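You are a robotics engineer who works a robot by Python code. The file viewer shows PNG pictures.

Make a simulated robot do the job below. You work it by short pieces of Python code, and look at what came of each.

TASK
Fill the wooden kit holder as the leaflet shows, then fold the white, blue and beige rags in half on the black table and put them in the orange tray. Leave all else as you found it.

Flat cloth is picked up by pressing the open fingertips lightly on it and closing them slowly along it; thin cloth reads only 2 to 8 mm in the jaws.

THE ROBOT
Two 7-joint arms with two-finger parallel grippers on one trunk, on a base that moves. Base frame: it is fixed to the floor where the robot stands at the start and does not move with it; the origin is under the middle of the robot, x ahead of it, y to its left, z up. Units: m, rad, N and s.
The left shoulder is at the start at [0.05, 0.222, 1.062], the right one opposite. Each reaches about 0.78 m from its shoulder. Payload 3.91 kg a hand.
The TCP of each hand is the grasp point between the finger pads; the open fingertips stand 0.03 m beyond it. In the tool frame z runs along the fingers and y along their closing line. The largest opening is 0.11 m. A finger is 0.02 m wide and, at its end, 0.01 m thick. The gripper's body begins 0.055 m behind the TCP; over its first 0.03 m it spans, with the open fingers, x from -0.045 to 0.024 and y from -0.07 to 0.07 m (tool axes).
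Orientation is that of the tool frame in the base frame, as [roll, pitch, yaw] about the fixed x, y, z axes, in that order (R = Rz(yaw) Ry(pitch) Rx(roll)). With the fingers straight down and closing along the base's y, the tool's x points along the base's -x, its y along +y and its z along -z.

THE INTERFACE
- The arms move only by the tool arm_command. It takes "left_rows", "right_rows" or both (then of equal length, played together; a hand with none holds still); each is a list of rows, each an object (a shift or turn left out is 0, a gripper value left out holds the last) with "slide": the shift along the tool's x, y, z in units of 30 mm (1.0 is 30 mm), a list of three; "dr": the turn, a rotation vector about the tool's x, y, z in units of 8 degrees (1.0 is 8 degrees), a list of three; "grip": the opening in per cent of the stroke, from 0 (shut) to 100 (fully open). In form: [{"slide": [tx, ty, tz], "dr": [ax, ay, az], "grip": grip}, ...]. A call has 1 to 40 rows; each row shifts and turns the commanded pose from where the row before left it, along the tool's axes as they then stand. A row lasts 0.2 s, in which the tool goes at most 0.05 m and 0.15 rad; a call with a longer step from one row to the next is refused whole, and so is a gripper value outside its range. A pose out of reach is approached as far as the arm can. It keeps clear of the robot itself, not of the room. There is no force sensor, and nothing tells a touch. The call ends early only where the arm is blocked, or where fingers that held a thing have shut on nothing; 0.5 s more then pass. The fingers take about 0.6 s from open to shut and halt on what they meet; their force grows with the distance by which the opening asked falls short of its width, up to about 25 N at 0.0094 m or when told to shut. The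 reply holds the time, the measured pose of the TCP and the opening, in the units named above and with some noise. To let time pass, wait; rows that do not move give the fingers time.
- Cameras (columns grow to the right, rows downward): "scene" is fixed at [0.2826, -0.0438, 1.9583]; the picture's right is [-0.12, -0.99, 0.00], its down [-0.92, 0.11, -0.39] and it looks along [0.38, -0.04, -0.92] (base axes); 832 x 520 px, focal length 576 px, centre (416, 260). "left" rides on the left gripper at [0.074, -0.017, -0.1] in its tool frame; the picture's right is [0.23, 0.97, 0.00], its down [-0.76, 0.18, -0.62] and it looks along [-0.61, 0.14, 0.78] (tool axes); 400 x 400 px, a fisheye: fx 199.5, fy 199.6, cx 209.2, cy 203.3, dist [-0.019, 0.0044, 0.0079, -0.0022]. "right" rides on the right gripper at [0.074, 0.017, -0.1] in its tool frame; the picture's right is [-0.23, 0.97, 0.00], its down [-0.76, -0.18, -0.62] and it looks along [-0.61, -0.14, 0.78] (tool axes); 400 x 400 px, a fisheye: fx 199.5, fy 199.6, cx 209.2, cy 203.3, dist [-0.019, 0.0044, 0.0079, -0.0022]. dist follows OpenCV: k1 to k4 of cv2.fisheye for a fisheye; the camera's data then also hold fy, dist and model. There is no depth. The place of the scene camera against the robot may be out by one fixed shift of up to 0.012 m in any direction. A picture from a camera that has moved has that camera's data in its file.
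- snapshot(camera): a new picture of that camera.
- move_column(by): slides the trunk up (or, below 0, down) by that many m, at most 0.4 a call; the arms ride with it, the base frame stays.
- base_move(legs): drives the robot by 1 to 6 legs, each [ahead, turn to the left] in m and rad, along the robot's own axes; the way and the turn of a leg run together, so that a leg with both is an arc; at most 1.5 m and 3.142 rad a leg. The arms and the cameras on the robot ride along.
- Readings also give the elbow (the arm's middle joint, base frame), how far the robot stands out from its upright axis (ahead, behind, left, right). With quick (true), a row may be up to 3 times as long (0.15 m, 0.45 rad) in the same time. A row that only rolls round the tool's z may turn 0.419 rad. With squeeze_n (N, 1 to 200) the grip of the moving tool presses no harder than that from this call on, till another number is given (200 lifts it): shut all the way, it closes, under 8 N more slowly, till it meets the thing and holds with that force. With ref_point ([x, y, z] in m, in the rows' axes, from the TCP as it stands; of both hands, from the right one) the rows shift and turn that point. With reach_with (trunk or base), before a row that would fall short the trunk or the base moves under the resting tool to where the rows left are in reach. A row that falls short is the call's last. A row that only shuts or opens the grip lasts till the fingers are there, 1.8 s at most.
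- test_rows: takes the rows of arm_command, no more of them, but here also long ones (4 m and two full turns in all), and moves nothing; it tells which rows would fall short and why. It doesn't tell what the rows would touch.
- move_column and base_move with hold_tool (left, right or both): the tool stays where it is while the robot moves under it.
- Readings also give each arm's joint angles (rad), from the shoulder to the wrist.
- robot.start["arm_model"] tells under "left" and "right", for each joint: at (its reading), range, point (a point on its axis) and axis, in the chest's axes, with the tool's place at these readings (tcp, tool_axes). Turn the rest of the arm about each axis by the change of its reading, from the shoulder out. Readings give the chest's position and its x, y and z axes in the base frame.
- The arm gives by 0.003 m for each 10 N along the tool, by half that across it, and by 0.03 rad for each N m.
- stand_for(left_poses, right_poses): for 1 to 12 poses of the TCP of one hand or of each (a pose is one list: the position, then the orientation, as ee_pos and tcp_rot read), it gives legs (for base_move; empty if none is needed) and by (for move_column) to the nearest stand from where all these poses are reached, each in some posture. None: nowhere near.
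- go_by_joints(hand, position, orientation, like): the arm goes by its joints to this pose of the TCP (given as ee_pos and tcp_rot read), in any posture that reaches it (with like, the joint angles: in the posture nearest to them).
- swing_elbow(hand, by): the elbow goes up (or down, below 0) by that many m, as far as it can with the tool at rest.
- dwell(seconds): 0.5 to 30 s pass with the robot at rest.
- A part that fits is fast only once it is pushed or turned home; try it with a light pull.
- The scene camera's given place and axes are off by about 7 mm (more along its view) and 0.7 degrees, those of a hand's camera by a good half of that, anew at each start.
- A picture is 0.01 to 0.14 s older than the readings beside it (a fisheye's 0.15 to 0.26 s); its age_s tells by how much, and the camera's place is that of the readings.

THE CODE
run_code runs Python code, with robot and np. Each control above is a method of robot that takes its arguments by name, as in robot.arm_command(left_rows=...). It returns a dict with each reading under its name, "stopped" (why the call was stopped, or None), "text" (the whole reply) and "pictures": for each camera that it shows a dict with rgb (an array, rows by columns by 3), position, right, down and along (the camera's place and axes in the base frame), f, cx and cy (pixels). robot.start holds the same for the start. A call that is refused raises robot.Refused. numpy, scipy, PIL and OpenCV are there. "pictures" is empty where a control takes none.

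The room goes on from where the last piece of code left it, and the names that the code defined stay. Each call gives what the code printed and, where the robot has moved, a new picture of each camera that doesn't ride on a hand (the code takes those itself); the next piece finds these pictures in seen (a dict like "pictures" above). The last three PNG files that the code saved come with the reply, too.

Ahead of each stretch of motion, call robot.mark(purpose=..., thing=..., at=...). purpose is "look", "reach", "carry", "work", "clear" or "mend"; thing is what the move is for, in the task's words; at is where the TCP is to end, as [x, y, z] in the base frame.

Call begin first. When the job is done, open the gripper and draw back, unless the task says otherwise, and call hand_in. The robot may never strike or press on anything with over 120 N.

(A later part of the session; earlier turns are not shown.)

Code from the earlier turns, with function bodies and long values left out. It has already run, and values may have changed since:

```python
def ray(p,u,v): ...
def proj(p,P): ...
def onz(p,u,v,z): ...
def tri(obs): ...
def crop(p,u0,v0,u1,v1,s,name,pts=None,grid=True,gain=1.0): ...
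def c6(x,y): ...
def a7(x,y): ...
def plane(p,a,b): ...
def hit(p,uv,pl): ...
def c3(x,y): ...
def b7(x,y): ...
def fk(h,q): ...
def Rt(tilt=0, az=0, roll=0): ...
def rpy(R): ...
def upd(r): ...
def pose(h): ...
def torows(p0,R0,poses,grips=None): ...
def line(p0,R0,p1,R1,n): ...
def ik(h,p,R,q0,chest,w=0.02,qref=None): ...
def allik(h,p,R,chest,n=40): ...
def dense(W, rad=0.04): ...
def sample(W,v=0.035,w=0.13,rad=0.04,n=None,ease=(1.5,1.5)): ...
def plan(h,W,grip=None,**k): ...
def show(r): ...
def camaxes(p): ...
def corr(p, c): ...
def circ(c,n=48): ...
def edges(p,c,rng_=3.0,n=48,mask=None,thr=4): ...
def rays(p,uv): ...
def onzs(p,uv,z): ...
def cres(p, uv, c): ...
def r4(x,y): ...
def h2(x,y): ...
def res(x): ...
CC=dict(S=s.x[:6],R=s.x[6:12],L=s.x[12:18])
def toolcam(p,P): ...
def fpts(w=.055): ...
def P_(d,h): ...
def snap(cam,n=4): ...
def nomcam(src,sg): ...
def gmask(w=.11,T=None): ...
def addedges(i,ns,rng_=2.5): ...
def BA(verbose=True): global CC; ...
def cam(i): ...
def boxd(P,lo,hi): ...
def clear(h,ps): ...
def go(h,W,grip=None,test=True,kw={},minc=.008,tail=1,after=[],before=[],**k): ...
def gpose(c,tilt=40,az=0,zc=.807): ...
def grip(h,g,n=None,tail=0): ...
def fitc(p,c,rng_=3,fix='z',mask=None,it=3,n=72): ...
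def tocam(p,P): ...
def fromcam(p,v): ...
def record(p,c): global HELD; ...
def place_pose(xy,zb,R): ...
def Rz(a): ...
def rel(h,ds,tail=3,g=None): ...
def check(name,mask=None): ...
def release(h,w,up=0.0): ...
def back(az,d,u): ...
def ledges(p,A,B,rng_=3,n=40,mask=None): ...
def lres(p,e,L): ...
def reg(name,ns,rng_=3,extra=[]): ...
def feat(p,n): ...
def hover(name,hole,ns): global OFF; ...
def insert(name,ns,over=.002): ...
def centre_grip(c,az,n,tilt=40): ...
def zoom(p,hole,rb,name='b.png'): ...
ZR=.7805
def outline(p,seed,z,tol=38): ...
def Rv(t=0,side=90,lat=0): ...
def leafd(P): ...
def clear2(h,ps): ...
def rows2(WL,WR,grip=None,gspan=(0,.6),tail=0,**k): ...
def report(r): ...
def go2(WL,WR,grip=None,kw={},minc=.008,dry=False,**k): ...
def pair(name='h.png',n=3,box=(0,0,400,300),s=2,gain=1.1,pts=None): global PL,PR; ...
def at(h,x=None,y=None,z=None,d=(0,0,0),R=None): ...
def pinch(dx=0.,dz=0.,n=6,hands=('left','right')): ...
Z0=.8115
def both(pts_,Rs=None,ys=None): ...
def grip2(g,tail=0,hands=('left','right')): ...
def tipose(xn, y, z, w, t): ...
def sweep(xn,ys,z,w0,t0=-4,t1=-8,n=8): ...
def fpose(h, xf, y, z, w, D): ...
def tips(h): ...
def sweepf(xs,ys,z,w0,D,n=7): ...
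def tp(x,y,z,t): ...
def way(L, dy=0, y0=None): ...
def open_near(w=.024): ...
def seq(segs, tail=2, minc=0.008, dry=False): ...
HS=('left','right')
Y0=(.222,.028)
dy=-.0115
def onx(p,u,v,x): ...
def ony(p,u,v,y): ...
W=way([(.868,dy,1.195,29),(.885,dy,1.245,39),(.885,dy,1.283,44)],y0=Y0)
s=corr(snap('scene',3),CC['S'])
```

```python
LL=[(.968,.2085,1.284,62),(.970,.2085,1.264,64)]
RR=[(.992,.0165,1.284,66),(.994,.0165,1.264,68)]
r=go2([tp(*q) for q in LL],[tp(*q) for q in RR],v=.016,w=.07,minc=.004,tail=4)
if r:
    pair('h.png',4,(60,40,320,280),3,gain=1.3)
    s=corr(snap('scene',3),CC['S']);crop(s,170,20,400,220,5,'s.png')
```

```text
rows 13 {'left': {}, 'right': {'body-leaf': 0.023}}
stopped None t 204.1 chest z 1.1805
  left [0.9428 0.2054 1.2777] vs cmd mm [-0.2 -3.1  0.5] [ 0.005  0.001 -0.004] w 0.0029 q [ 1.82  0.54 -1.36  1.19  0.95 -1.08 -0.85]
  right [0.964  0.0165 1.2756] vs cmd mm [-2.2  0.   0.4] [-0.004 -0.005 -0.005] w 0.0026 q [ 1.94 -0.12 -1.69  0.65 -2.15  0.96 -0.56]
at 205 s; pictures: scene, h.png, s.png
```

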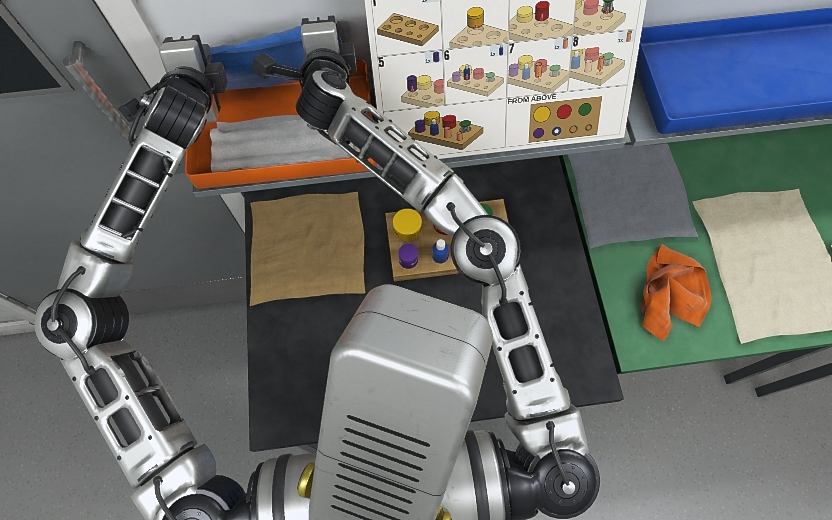

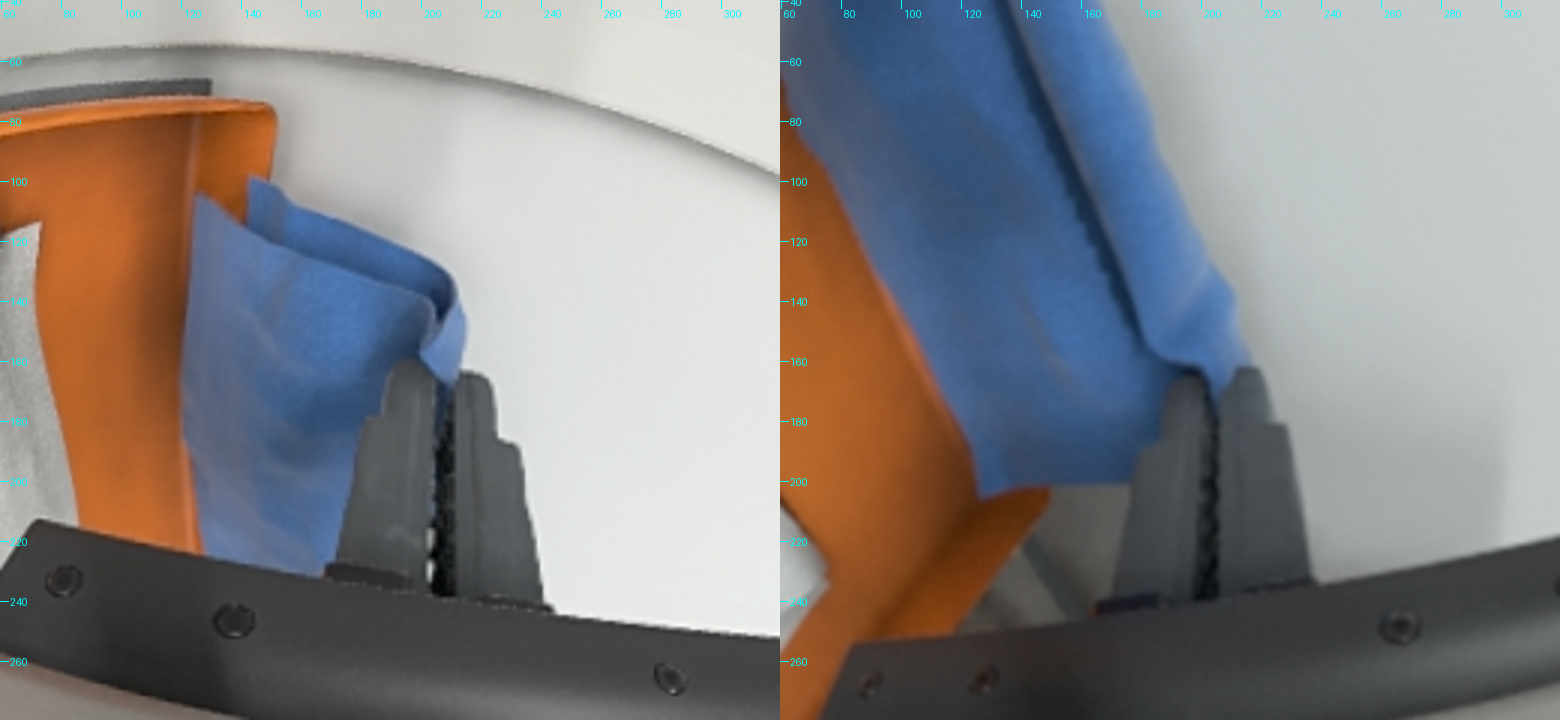

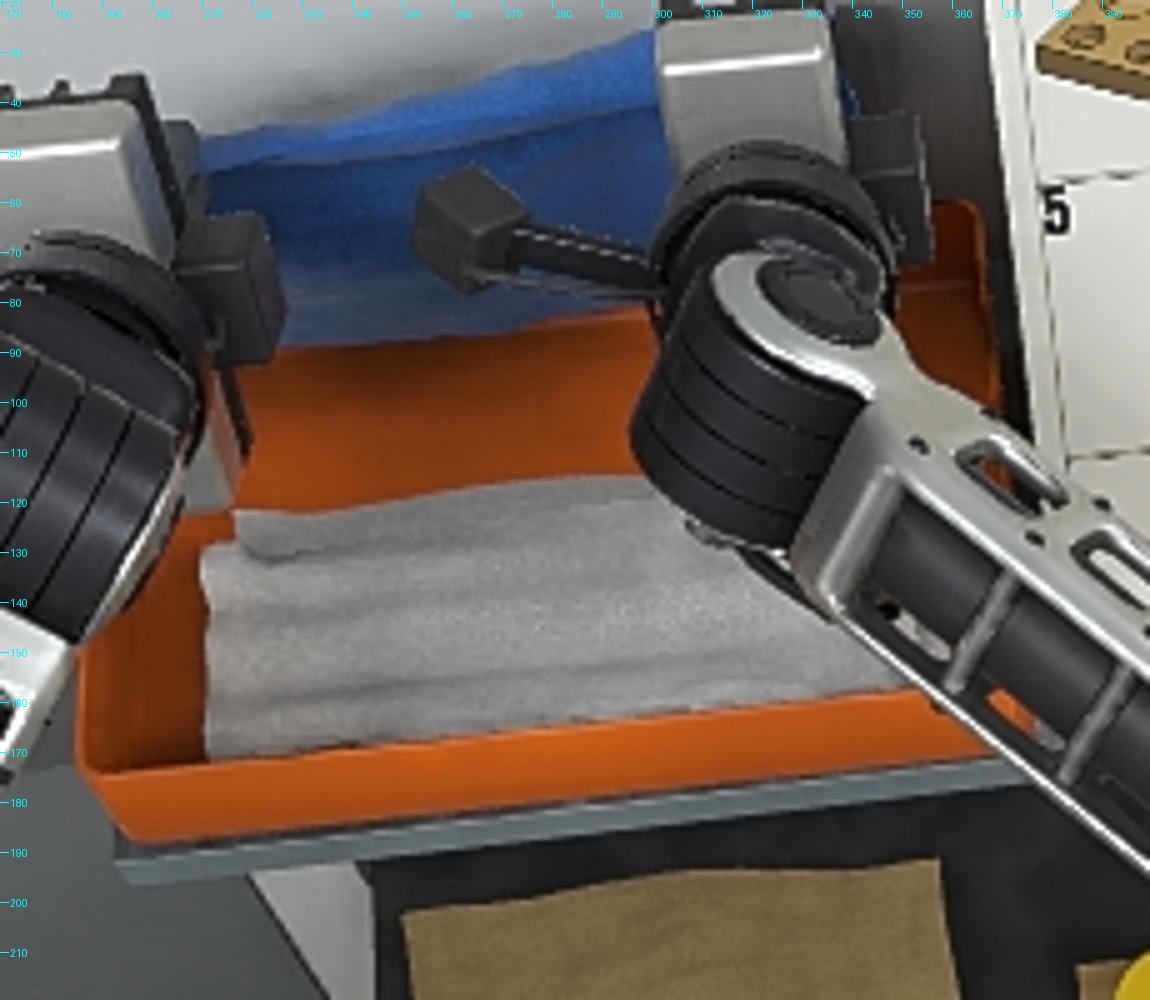

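```python
for x in (.97,.98,.99,1.0):
    print(x,'S',[np.round(onx(s,*q,x)[1:],3).tolist() for q in[(226,89),(262,87),(298,81)]],'\n   L',[np.round(onx(PL,*q,x)[1:],3).tolist() for q in[(124,104),(120,160),(123,195),(127,222),(142,99)]],'\n   R',[np.round(onx(PR,*q,x)[1:],3).tolist() for q in[(64,75),(85,115),(108,160),(123,188),(126,205)]])
```

```text
0.97 S [[0.2, 1.166], [0.14, 1.162], [0.077, 1.168]] 
   L [[0.239, 1.173], [0.18, 1.17], [0.137, 1.173], [0.096, 1.177], [0.247, 1.195]] 
   R [[0.129, 1.18], [0.089, 1.188], [0.047, 1.192], [0.018, 1.193], [-0.003, 1.183]]
0.98 S [[0.204, 1.154], [0.142, 1.15], [0.079, 1.156]] 
   L [[0.235, 1.162], [0.172, 1.159], [0.125, 1.162], [0.081, 1.166], [0.244, 1.186]] 
   R [[0.133, 1.164], [0.089, 1.173], [0.042, 1.177], [0.01, 1.178], [-0.013, 1.167]]
0.99 S [[0.207, 1.143], [0.145, 1.139], [0.08, 1.145]] 
   L [[0.232, 1.151], [0.164, 1.147], [0.114, 1.151], [0.066, 1.155], [0.242, 1.176]] 
   R [[0.138, 1.147], [0.089, 1.157], [0.037, 1.162], [0.002, 1.163], [-0.023, 1.151]]
1.0 S [[0.211, 1.131], [0.148, 1.127], [0.082, 1.133]] 
   L [[0.229, 1.14], [0.156, 1.136], [0.102, 1.14], [0.051, 1.145], [0.239, 1.167]] 
   R [[0.142, 1.131], [0.089, 1.142], [0.033, 1.146], [-0.006, 1.148], [-0.033, 1.135]]
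at 205 s; pictures: none, as the robot has not moved
```

```python
LL=[(.968,.2085,1.243,63),(.947,.2085,1.227,58),(.922,.2095,1.206,51)]
RR=[(.991,.0165,1.241,67),(.962,.0165,1.223,61),(.930,.0165,1.202,53)]
r=go2([tp(*q) for q in LL],[tp(*q) for q in RR],v=.012,w=.06,minc=.004,tail=3)
if r:
    pair('h.png',4,(60,40,320,280),3,gain=1.5)
    s=corr(snap('scene',3),CC['S']);crop(s,170,20,400,220,5,'s.png')
```

```text
rows 12 {'left': {}, 'right': {'body-leaf': 0.022, 'body-tray': 0.034}}
stopped None t 207.4 chest z 1.1805
  left [0.8982 0.2066 1.2253] vs cmd mm [-0.5 -2.9  0.4] [ 0.004 -0.003 -0.004] w 0.0029 q [ 1.78  0.62 -1.35  1.36  1.07 -1.28 -0.82]
  right [0.9043 0.0165 1.2202] vs cmd mm [-1.7  0.   0.1] [-0.    -0.006 -0.004] w 0.0026 q [ 1.94  0.02 -1.66  0.99 -2.01  1.21 -0.49]
at 207 s; pictures: scene, h.png, s.png
```

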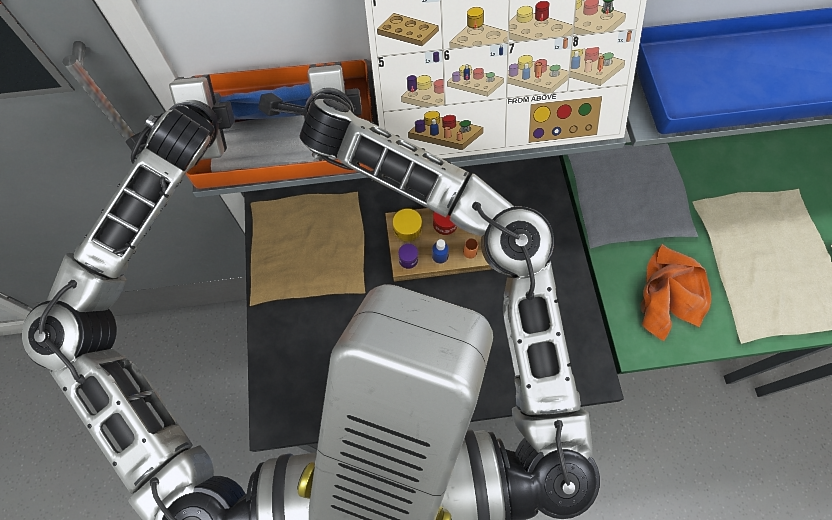

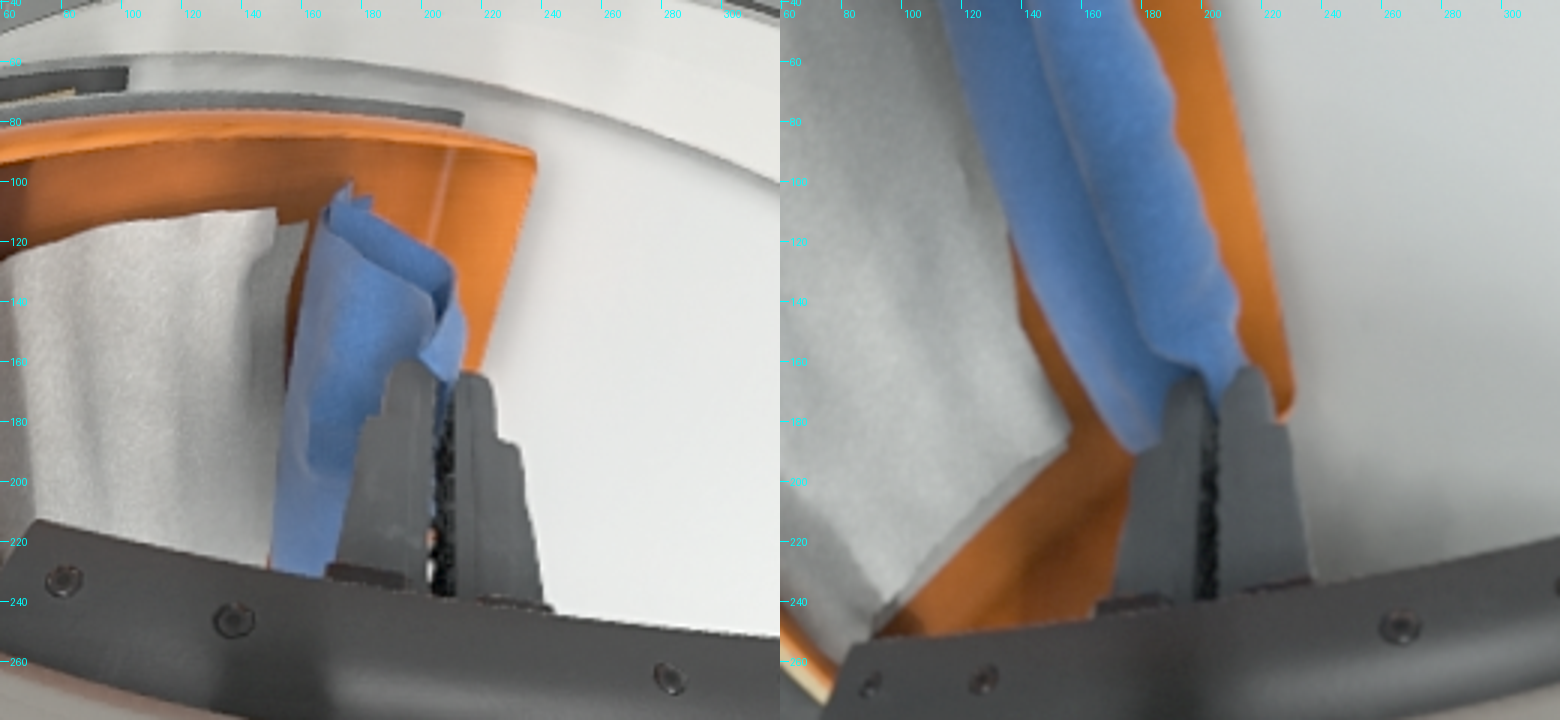

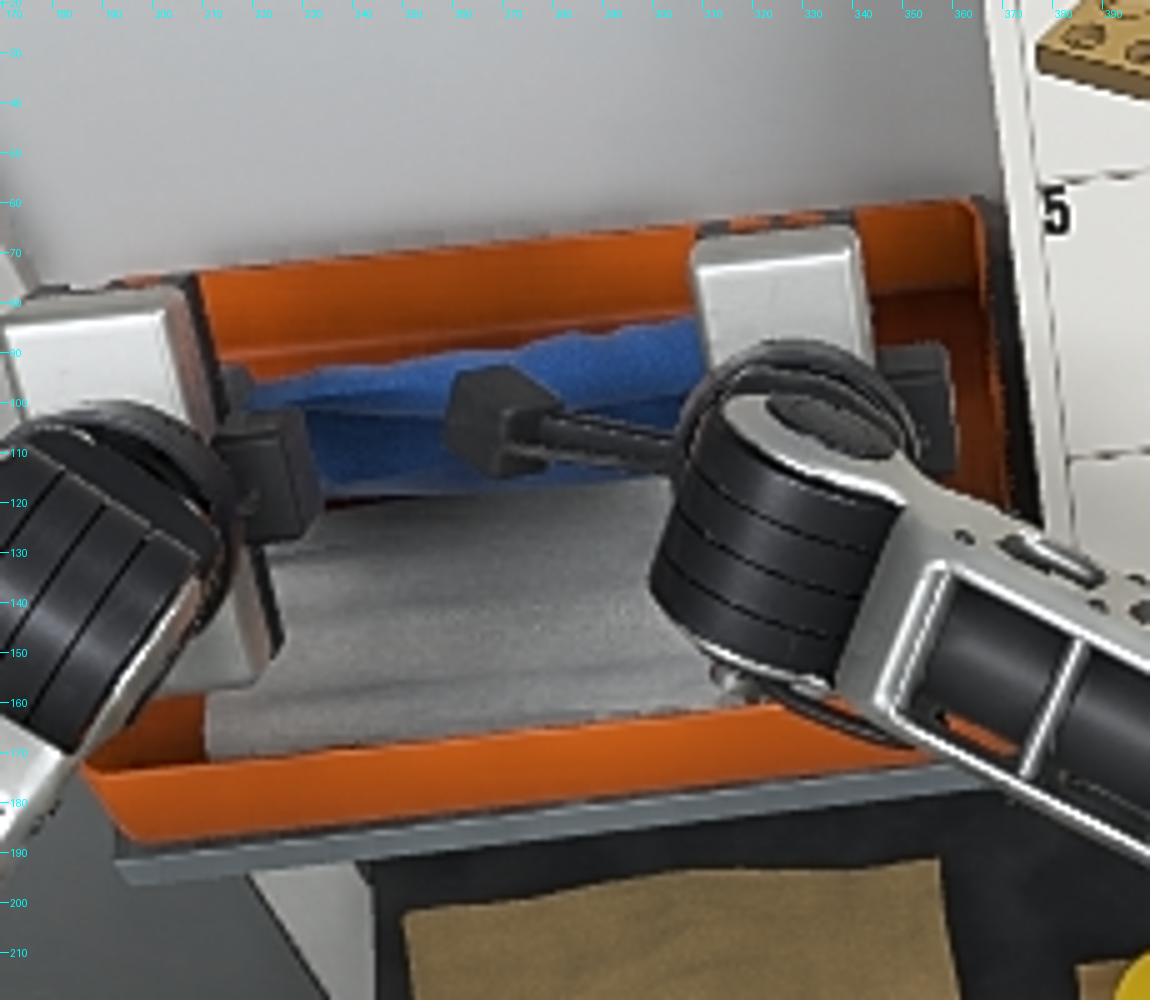

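```python
LL=[(.888,.2105,1.172,38),(.868,.2105,1.148,27)]
RR=[(.892,.0165,1.170,38),(.870,.0165,1.148,27)]
r=go2([tp(*q) for q in LL],[tp(*q) for q in RR],v=.012,w=.06,minc=.004,tail=3)
if r:
    pair('h.png',4,(100,60,320,280),4,gain=1.5)
    s=corr(snap('scene',3),CC['S']);crop(s,170,20,400,220,5,'s.png')
```

```text
rows 13 {'left': {'fing-shelf': 0.019, 'fing-tray': 0.026}, 'right': {'body-tray': 0.033, 'body-leaf': 0.023, 'fing-shelf': 0.019, 'fing-tray': 0.028}}
stopped None t 210.1 chest z 1.1814
  left [0.854  0.208  1.1754] vs cmd mm [-0.4 -2.5  0.7] [ 0.002 -0.003 -0.007] w 0.0029 q [ 1.78  0.58 -1.36  1.27  1.34 -1.57 -0.92]
  right [0.8549 0.0165 1.175 ] vs cmd mm [-1.5  0.   0.3] [-0.002 -0.007  0.   ] w 0.0026 q [ 1.9  -0.03 -1.55  0.85 -1.7   1.49 -0.68]
at 210 s; pictures: scene, h.png, s.png
```

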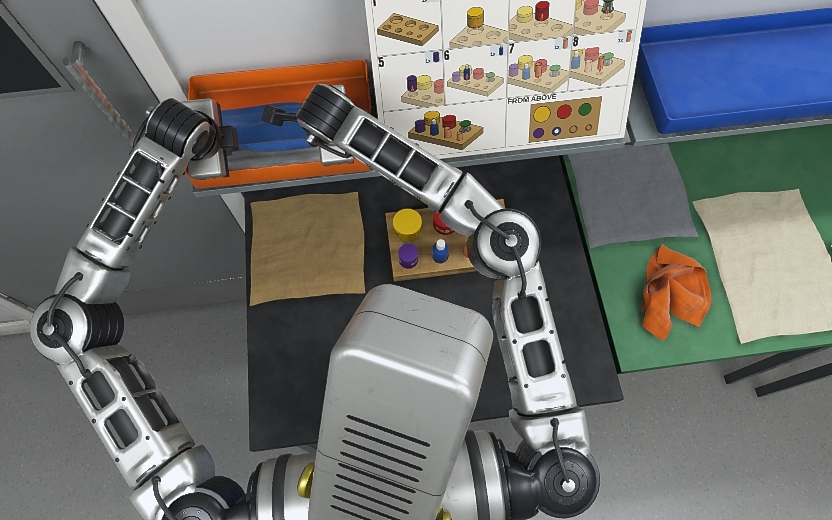

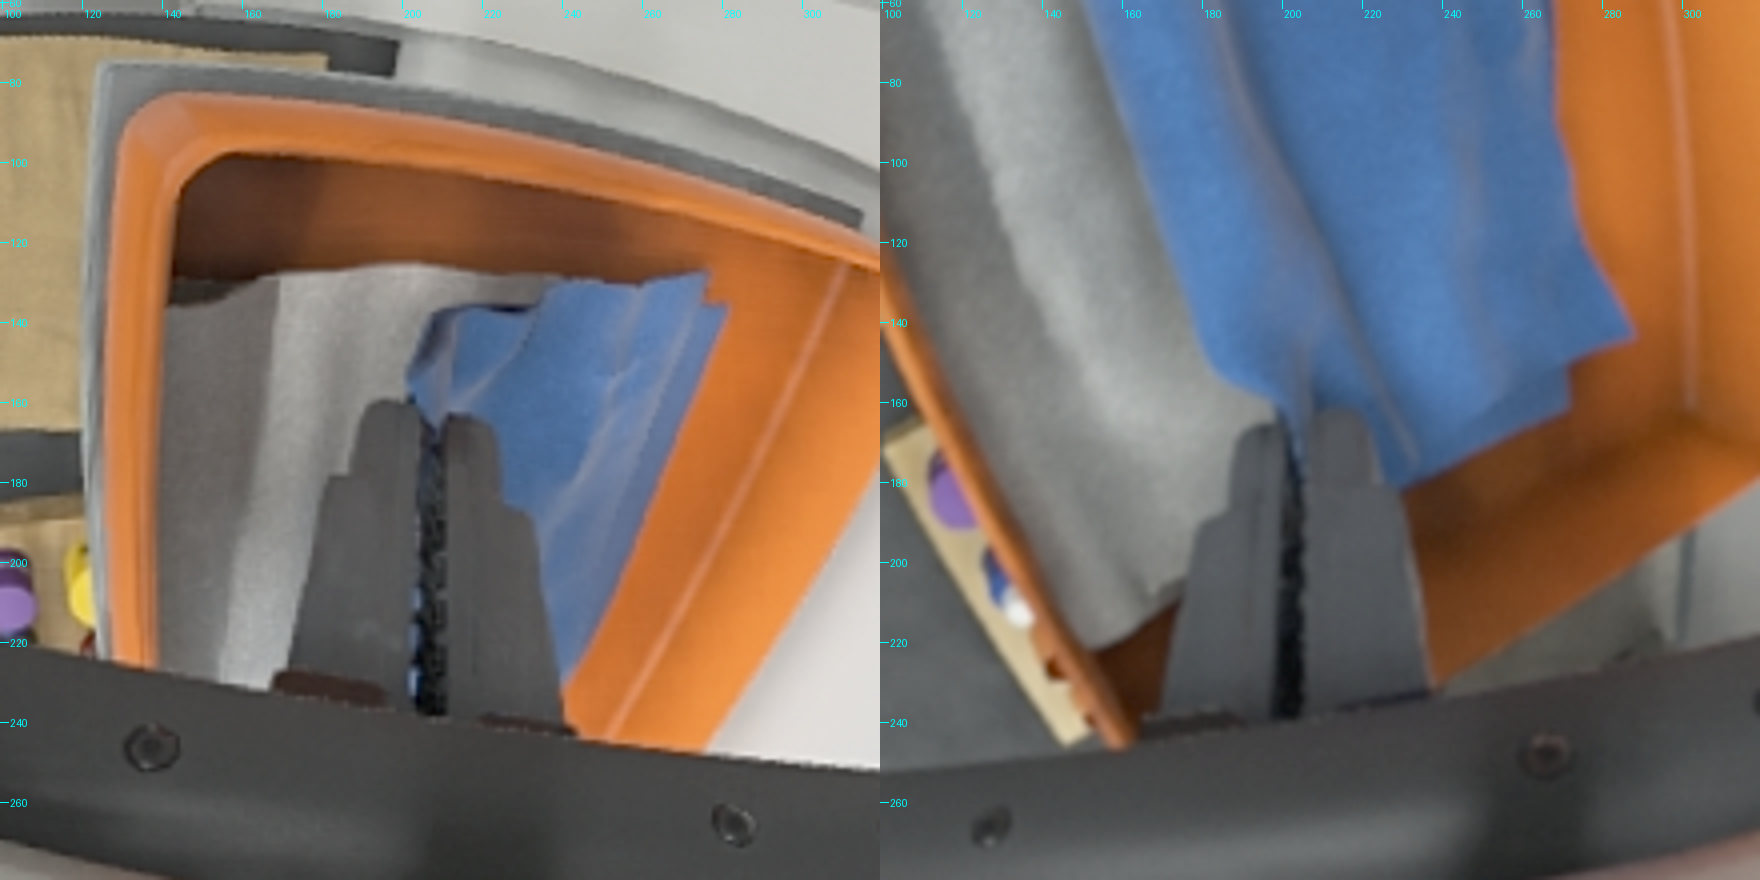

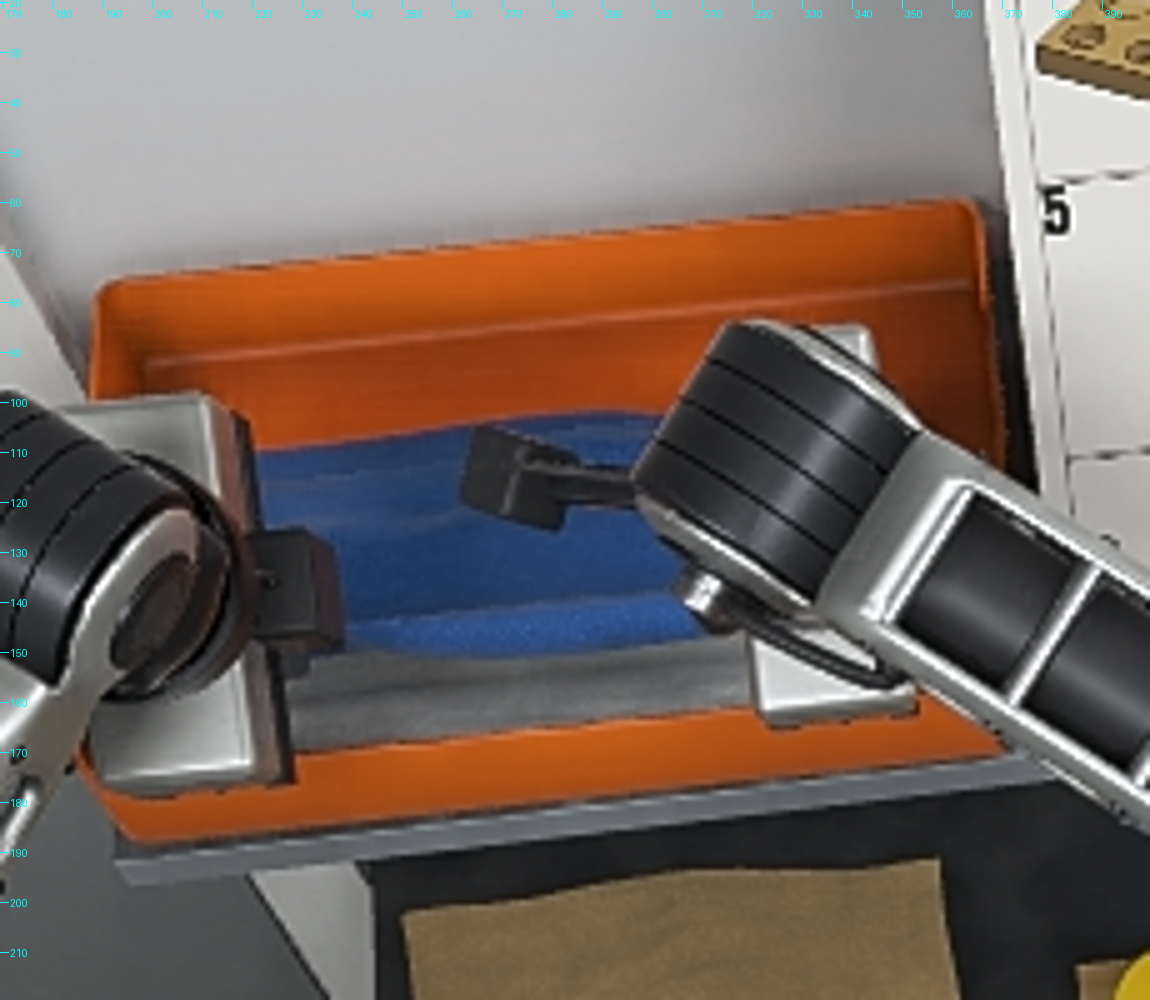

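```python
for z in (1.118,1.124,1.13): print(z,onz(PL,277,127,z),onz(PL,281,136,z),onz(PR,288,144,z),onz(PR,272,161,z))
```

```text
1.118 [0.9591 0.2424 1.118 ] [0.9709 0.2328 1.118 ] [ 0.9883 -0.0084  1.118 ] [ 0.9603 -0.0207  1.118 ]
1.124 [0.9521 0.244  1.124 ] [0.9634 0.2349 1.124 ] [ 0.982  -0.0046  1.124 ] [ 0.955  -0.0164  1.124 ]
1.13 [0.9451 0.2457 1.13  ] [0.9559 0.237  1.13  ] [ 0.9756 -0.0008  1.13  ] [ 0.9498 -0.0122  1.13  ]
at 210 s; pictures: none, as the robot has not moved
```

```python
robot.mark(purpose='clear',thing='blue rag',at=[.815,.114,1.25])
open_near(.02)
W=way([(.872,0,1.19,26),(.835,0,1.228,30)],y0=(.2105,.0165))
r=go2(*W,v=.02,minc=.004,tail=3)
pair('h.png',4,(100,60,340,260),4,gain=1.5)
```

```text
stopped None t 210.9 chest z 1.1814
  left [0.8613 0.2079 1.1796] vs cmd mm [-0.7 -2.6  1. ] [ 0.002 -0.003 -0.007] w 0.02 q [ 1.79  0.56 -1.36  1.21  1.34 -1.56 -0.95]
  right [0.8622 0.0158 1.1787] vs cmd mm [-1.8 -0.7  0.1] [-0.002 -0.007  0.   ] w 0.0194 q [ 1.9  -0.06 -1.55  0.78 -1.7   1.49 -0.73]
rows 10 {'left': {'fing-shelf': 0.028, 'fing-tray': 0.036}, 'right': {'body-leaf': 0.022, 'fing-shelf': 0.028, 'fing-tray': 0.038}}
stopped None t 213.0 chest z 1.181
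  left [0.8189 0.2079 1.2547] vs cmd mm [-1.1 -2.6  0.7] [ 0.005 -0.    -0.006] w 0.02 q [ 1.93  0.6  -1.32  1.32  1.4  -1.69 -0.89]
  right [0.8178 0.0162 1.2536] vs cmd mm [-2.2 -0.3 -0.4] [ 0.002 -0.004  0.   ] w 0.0194 q [ 2.04  0.01 -1.49  0.94 -1.66  1.6  -0.64]
at 213 s; pictures: scene, h.png
```

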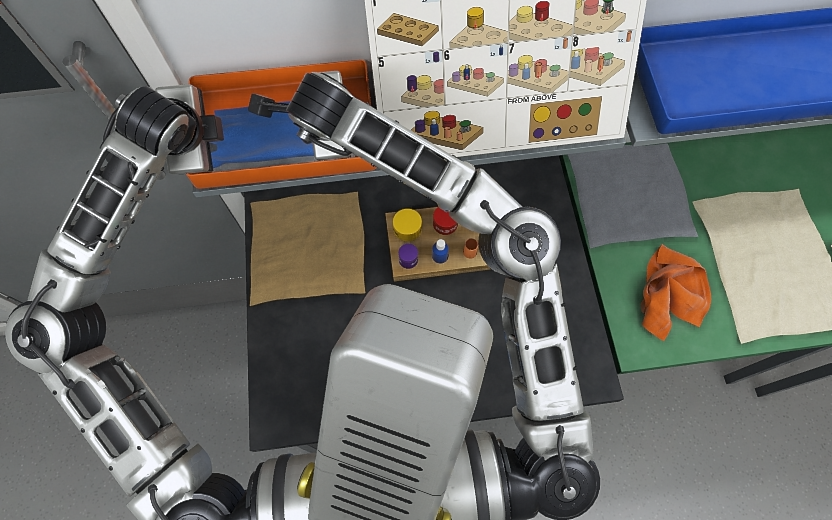

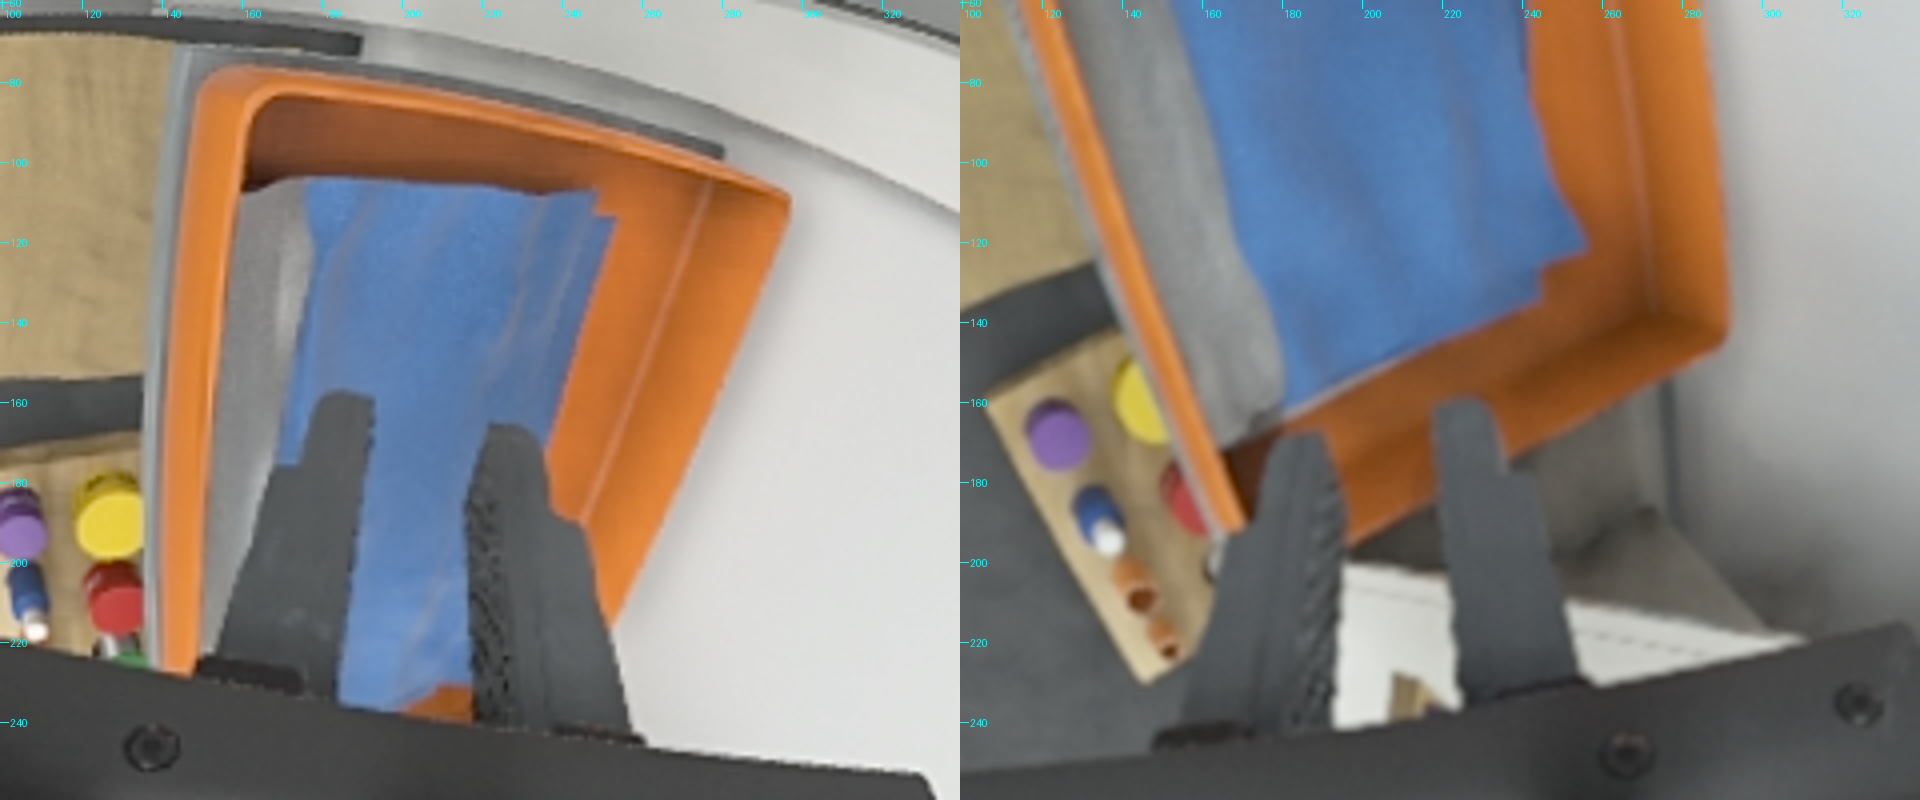

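```python
s=corr(snap('scene',3),CC['S'])
ZO={'left':.0003,'right':.0012}
ysb=(.236,.042)
WL=[tp(.74,.222,1.215,28),tp(.68,.236,1.02,10),tp(.715,.236,.875,2),tp(.745,.236,.822,0)]
WR=[tp(.74,.028,1.215,28),tp(.68,.042,1.02,10),tp(.712,.042,.875,2),tp(.742,.042,.822,0)]
go2(WL,WR,grip=41,v=.036,tail=3,dry=True)
```

```text
rows 19 {'left': {'wrist-shelf': 0.021, 'wrist-tray': 0.038}, 'right': {'wrist-shelf': 0.024}}
NOT MOVED every row is in reach
at 213 s; pictures: scene
```

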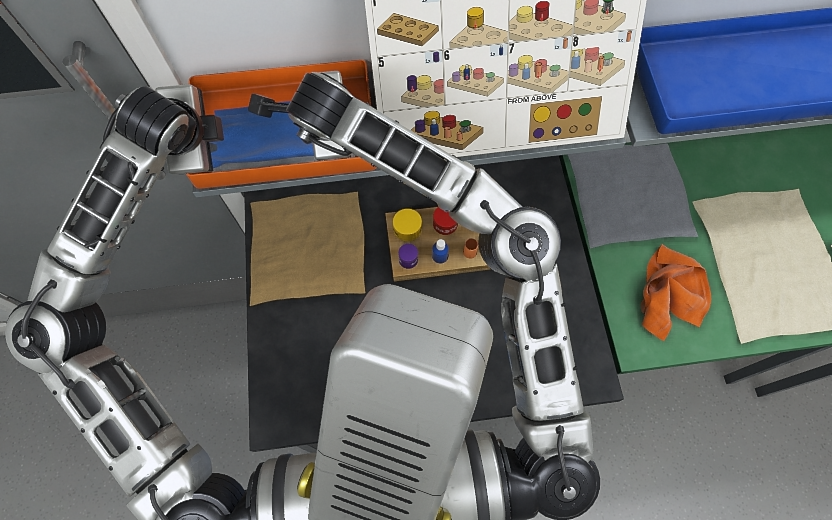

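```python
robot.mark(purpose='reach',thing='beige rag',at=[.745,.139,.811])
WL=[tp(.74,.222,1.215,28),tp(.675,.236,1.02,10),tp(.70,.236,.86,2),tp(.745,.236,.802,0)]
WR=[tp(.74,.028,1.215,28),tp(.675,.042,1.02,10),tp(.698,.042,.86,2),tp(.742,.042,.802,0)]
r=go2(WL,WR,grip=41,v=.036,tail=3)
pair('h.png',3,(110,80,310,280),4)
```

```text
rows 19 {'left': {'wrist-shelf': 0.035}, 'right': {'wrist-shelf': 0.037}}
stopped None t 216.9 chest z 1.1812
  left [0.7451 0.2349 0.832 ] vs cmd mm [ 0.1 -1.1 -0. ] [ 0.007 -0.007 -0.005] w 0.0438 q [ 1.24  0.71 -1.59  1.41  1.35 -1.3  -0.85]
  right [0.7425 0.0416 0.8313] vs cmd mm [ 0.5 -0.4 -0.7] [-0.    -0.007 -0.002] w 0.0435 q [ 1.32 -0.05 -1.77  0.96 -1.68  1.28 -0.52]
at 217 s; pictures: scene, h.png
```

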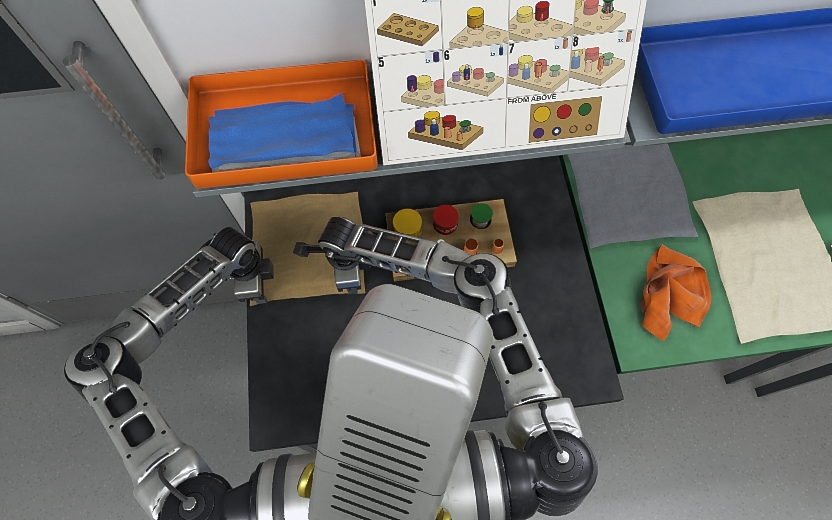

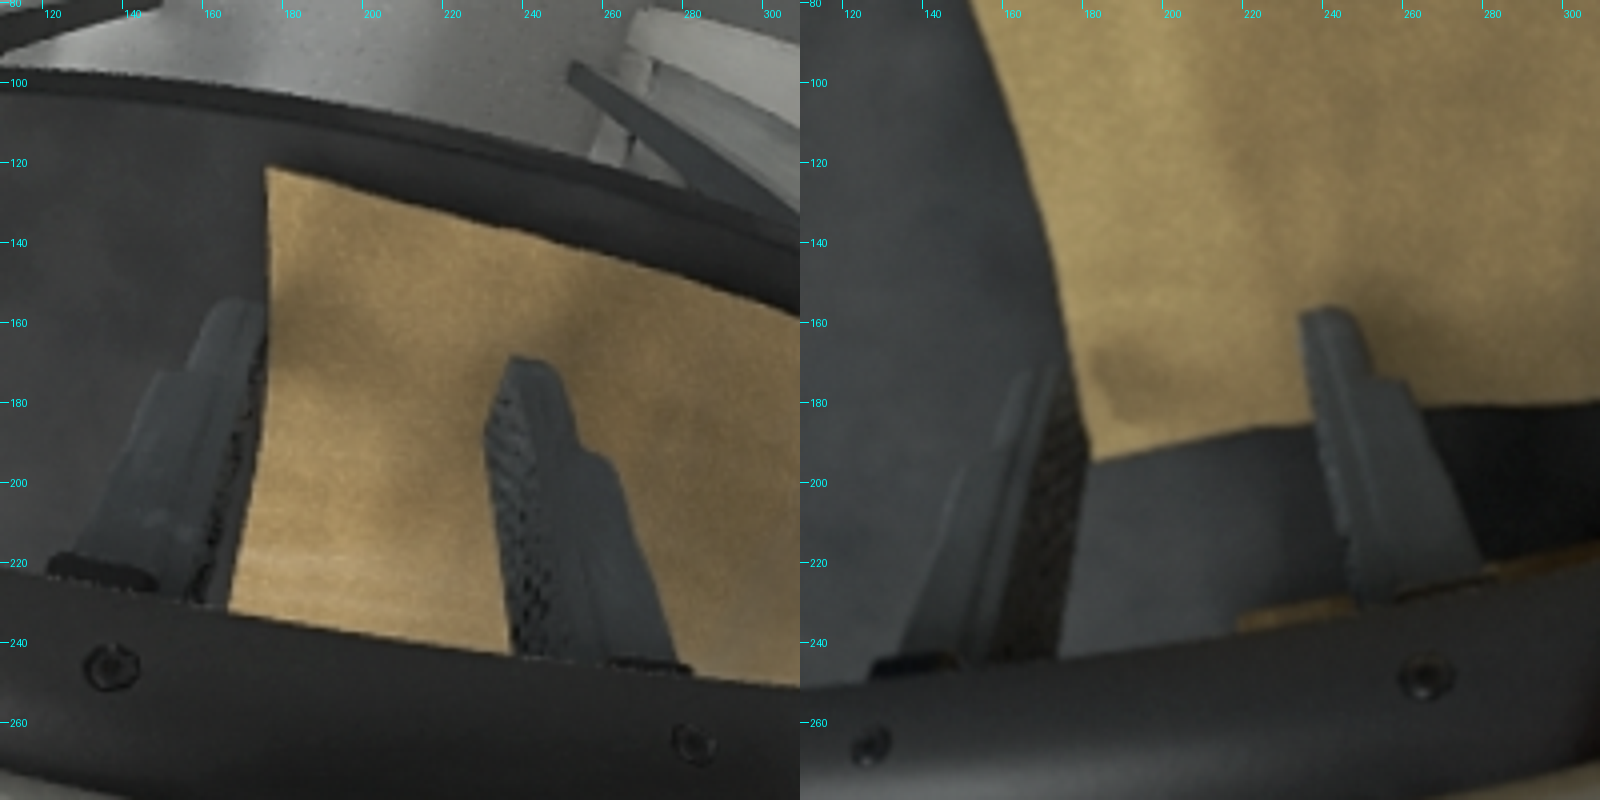

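```python
for uv in [(176,121),(177,150),(176,175)]: print('L',uv,np.round(onz(PL,*uv,ZR),4))
for uv in [(182,195),(177,165),(172,140)]: print('R',uv,np.round(onz(PR,*uv,ZR),4))
print(tips('left'),tips('right'))
```

```text
L (176, 121) [0.7145 0.2644 0.7805]
L (177, 150) [0.7192 0.2401 0.7805]
L (176, 175) [0.7217 0.2162 0.7805]
R (182, 195) [0.7126 0.0135 0.7805]
R (177, 165) [0.7179 0.0447 0.7805]
R (172, 140) [0.7208 0.0675 0.7805]
[[0.7234, 0.2352, 0.8019], [0.7672, 0.235, 0.8021]] [[0.7209, 0.0416, 0.8012], [0.7644, 0.0416, 0.8014]]
at 217 s; pictures: none, as the robot has not moved
```

```python
r=seq([([at('left',x=.7475,y=.237,z=.8097+ZO['left'])],[at('right',x=.745,z=.8097+ZO['right']-.0004)],dict(n=5))],tail=2)
print(tips('left'),tips('right'))
r=pinch(.004,0,n=8)
pair('h.png',3,(110,80,310,280),4)
```

```text
5 {'left': {'wrist-shelf': 0.037}, 'right': {'wrist-shelf': 0.039}}
stopped None t 218.4 chest z 1.1813
  left [0.7477 0.2359 0.8118] vs cmd mm [ 0.2 -1.1  1.8] [ 0.009 -0.007 -0.005] w 0.0438 q [ 1.2   0.68 -1.59  1.35  1.33 -1.26 -0.87]
  right [0.7458 0.0416 0.8117] vs cmd mm [ 0.8 -0.4  1.2] [-0.    -0.007 -0.004] w 0.0435 q [ 1.28 -0.08 -1.78  0.87 -1.69  1.25 -0.56]
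[[0.726, 0.2363, 0.7817], [0.7698, 0.2361, 0.7819]] [[0.7242, 0.0417, 0.7816], [0.7677, 0.0415, 0.7818]]
stopped None t 223.3 chest z 1.1812
  left [0.7514 0.2361 0.8117] vs cmd mm [-0.1 -0.9  1.7] [ 0.002  0.002 -0.002] w 0.0023 q [ 1.2   0.67 -1.58  1.31  1.35 -1.27 -0.9 ]
  right [0.7486 0.042  0.8115] vs cmd mm [-0.4  0.   1. ] [-0.     0.002  0.   ] w 0.0023 q [ 1.28 -0.1  -1.77  0.83 -1.68  1.25 -0.6 ]
at 223 s; pictures: scene, h.png
```

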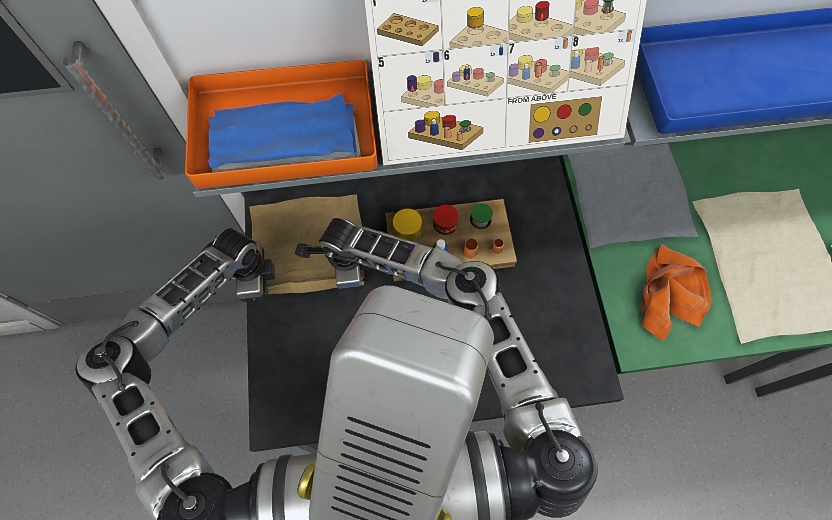

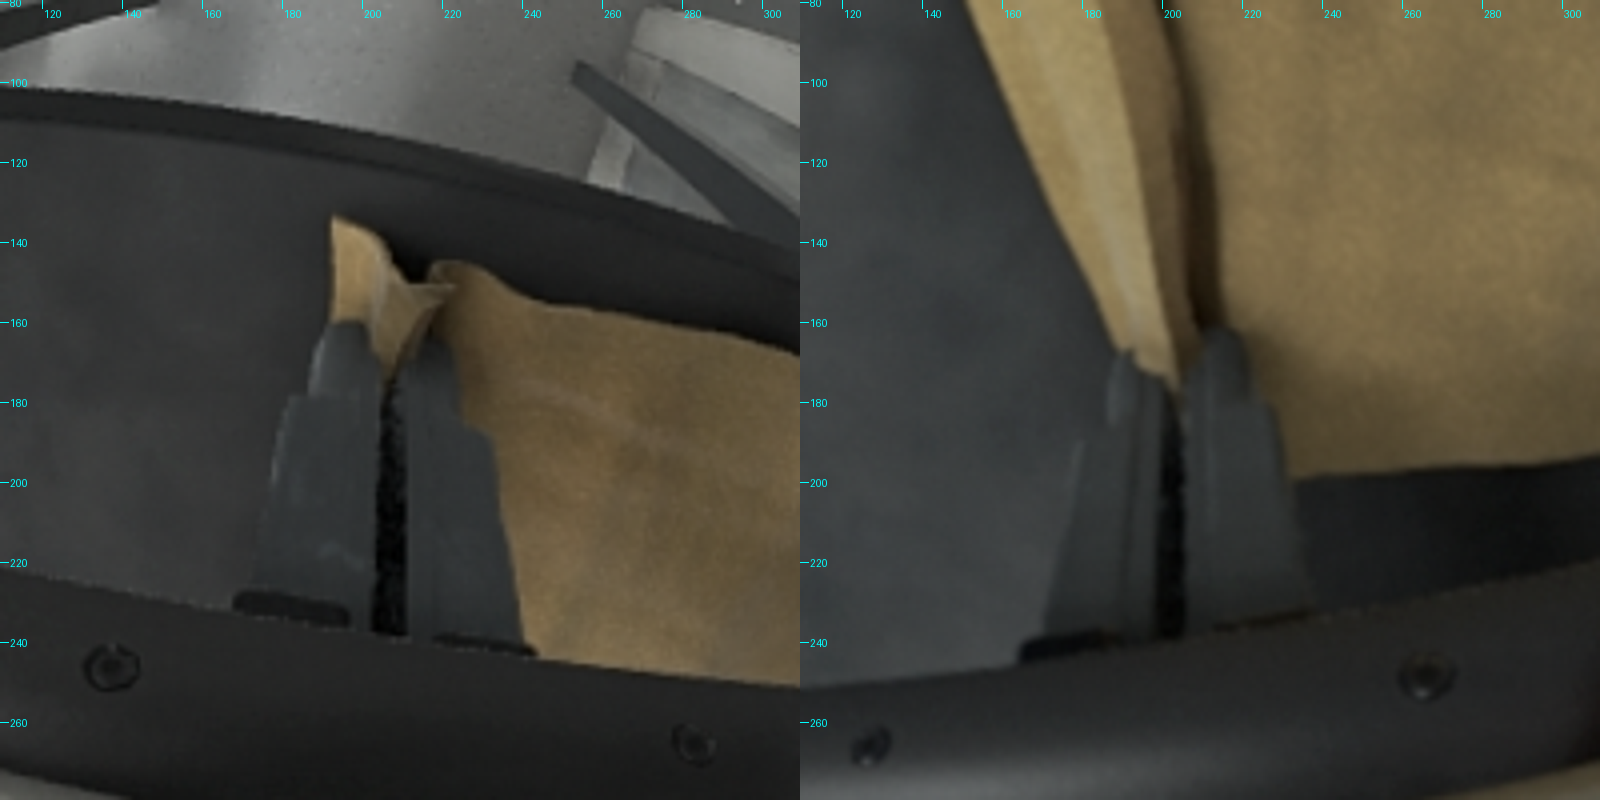

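```python
robot.mark(purpose='work',thing='beige rag',at=[.612,.127,Z0+.04])
XO={'left':.0012,'right':-.0012}
def P_(L,ys): return [[(np.array([x+XO[h],y+dy_,Z0+z]),Rv()) for x,dy_,z in L] for h,y in zip(HS,ys)]
A=P_([(.735,0,.012),(.62,-.008,.014),(.53,-.011,.014),(.497,-.011,.026)],(.2362,.042))
B=P_([(.52,-.011,.056),(.568,-.011,.078),(.610,-.011,.042)],(.2362,.042))
r=seq([(A[0],A[1],dict(v=.022)),(B[0],B[1],dict(v=.014))],tail=3)
pair('h.png',3,(60,0,360,300),3)
```

```text
14 {'left': {}, 'right': {}}
12 {'left': {}, 'right': {}}
stopped None t 229.2 chest z 1.1819
  left [0.6113 0.2251 0.8532] vs cmd mm [ 0.1 -0.1 -0.3] [ 0.002 -0.004 -0.002] w 0.0023 q [ 1.21  1.   -1.64  2.04  1.22 -1.33 -0.48]
  right [0.6093 0.0306 0.8523] vs cmd mm [ 0.5 -0.4 -1.2] [ 0.    -0.004  0.   ] w 0.0023 q [ 1.38  0.15 -1.82  1.67 -1.8   1.31  0.  ]
at 229 s; pictures: scene, h.png
```

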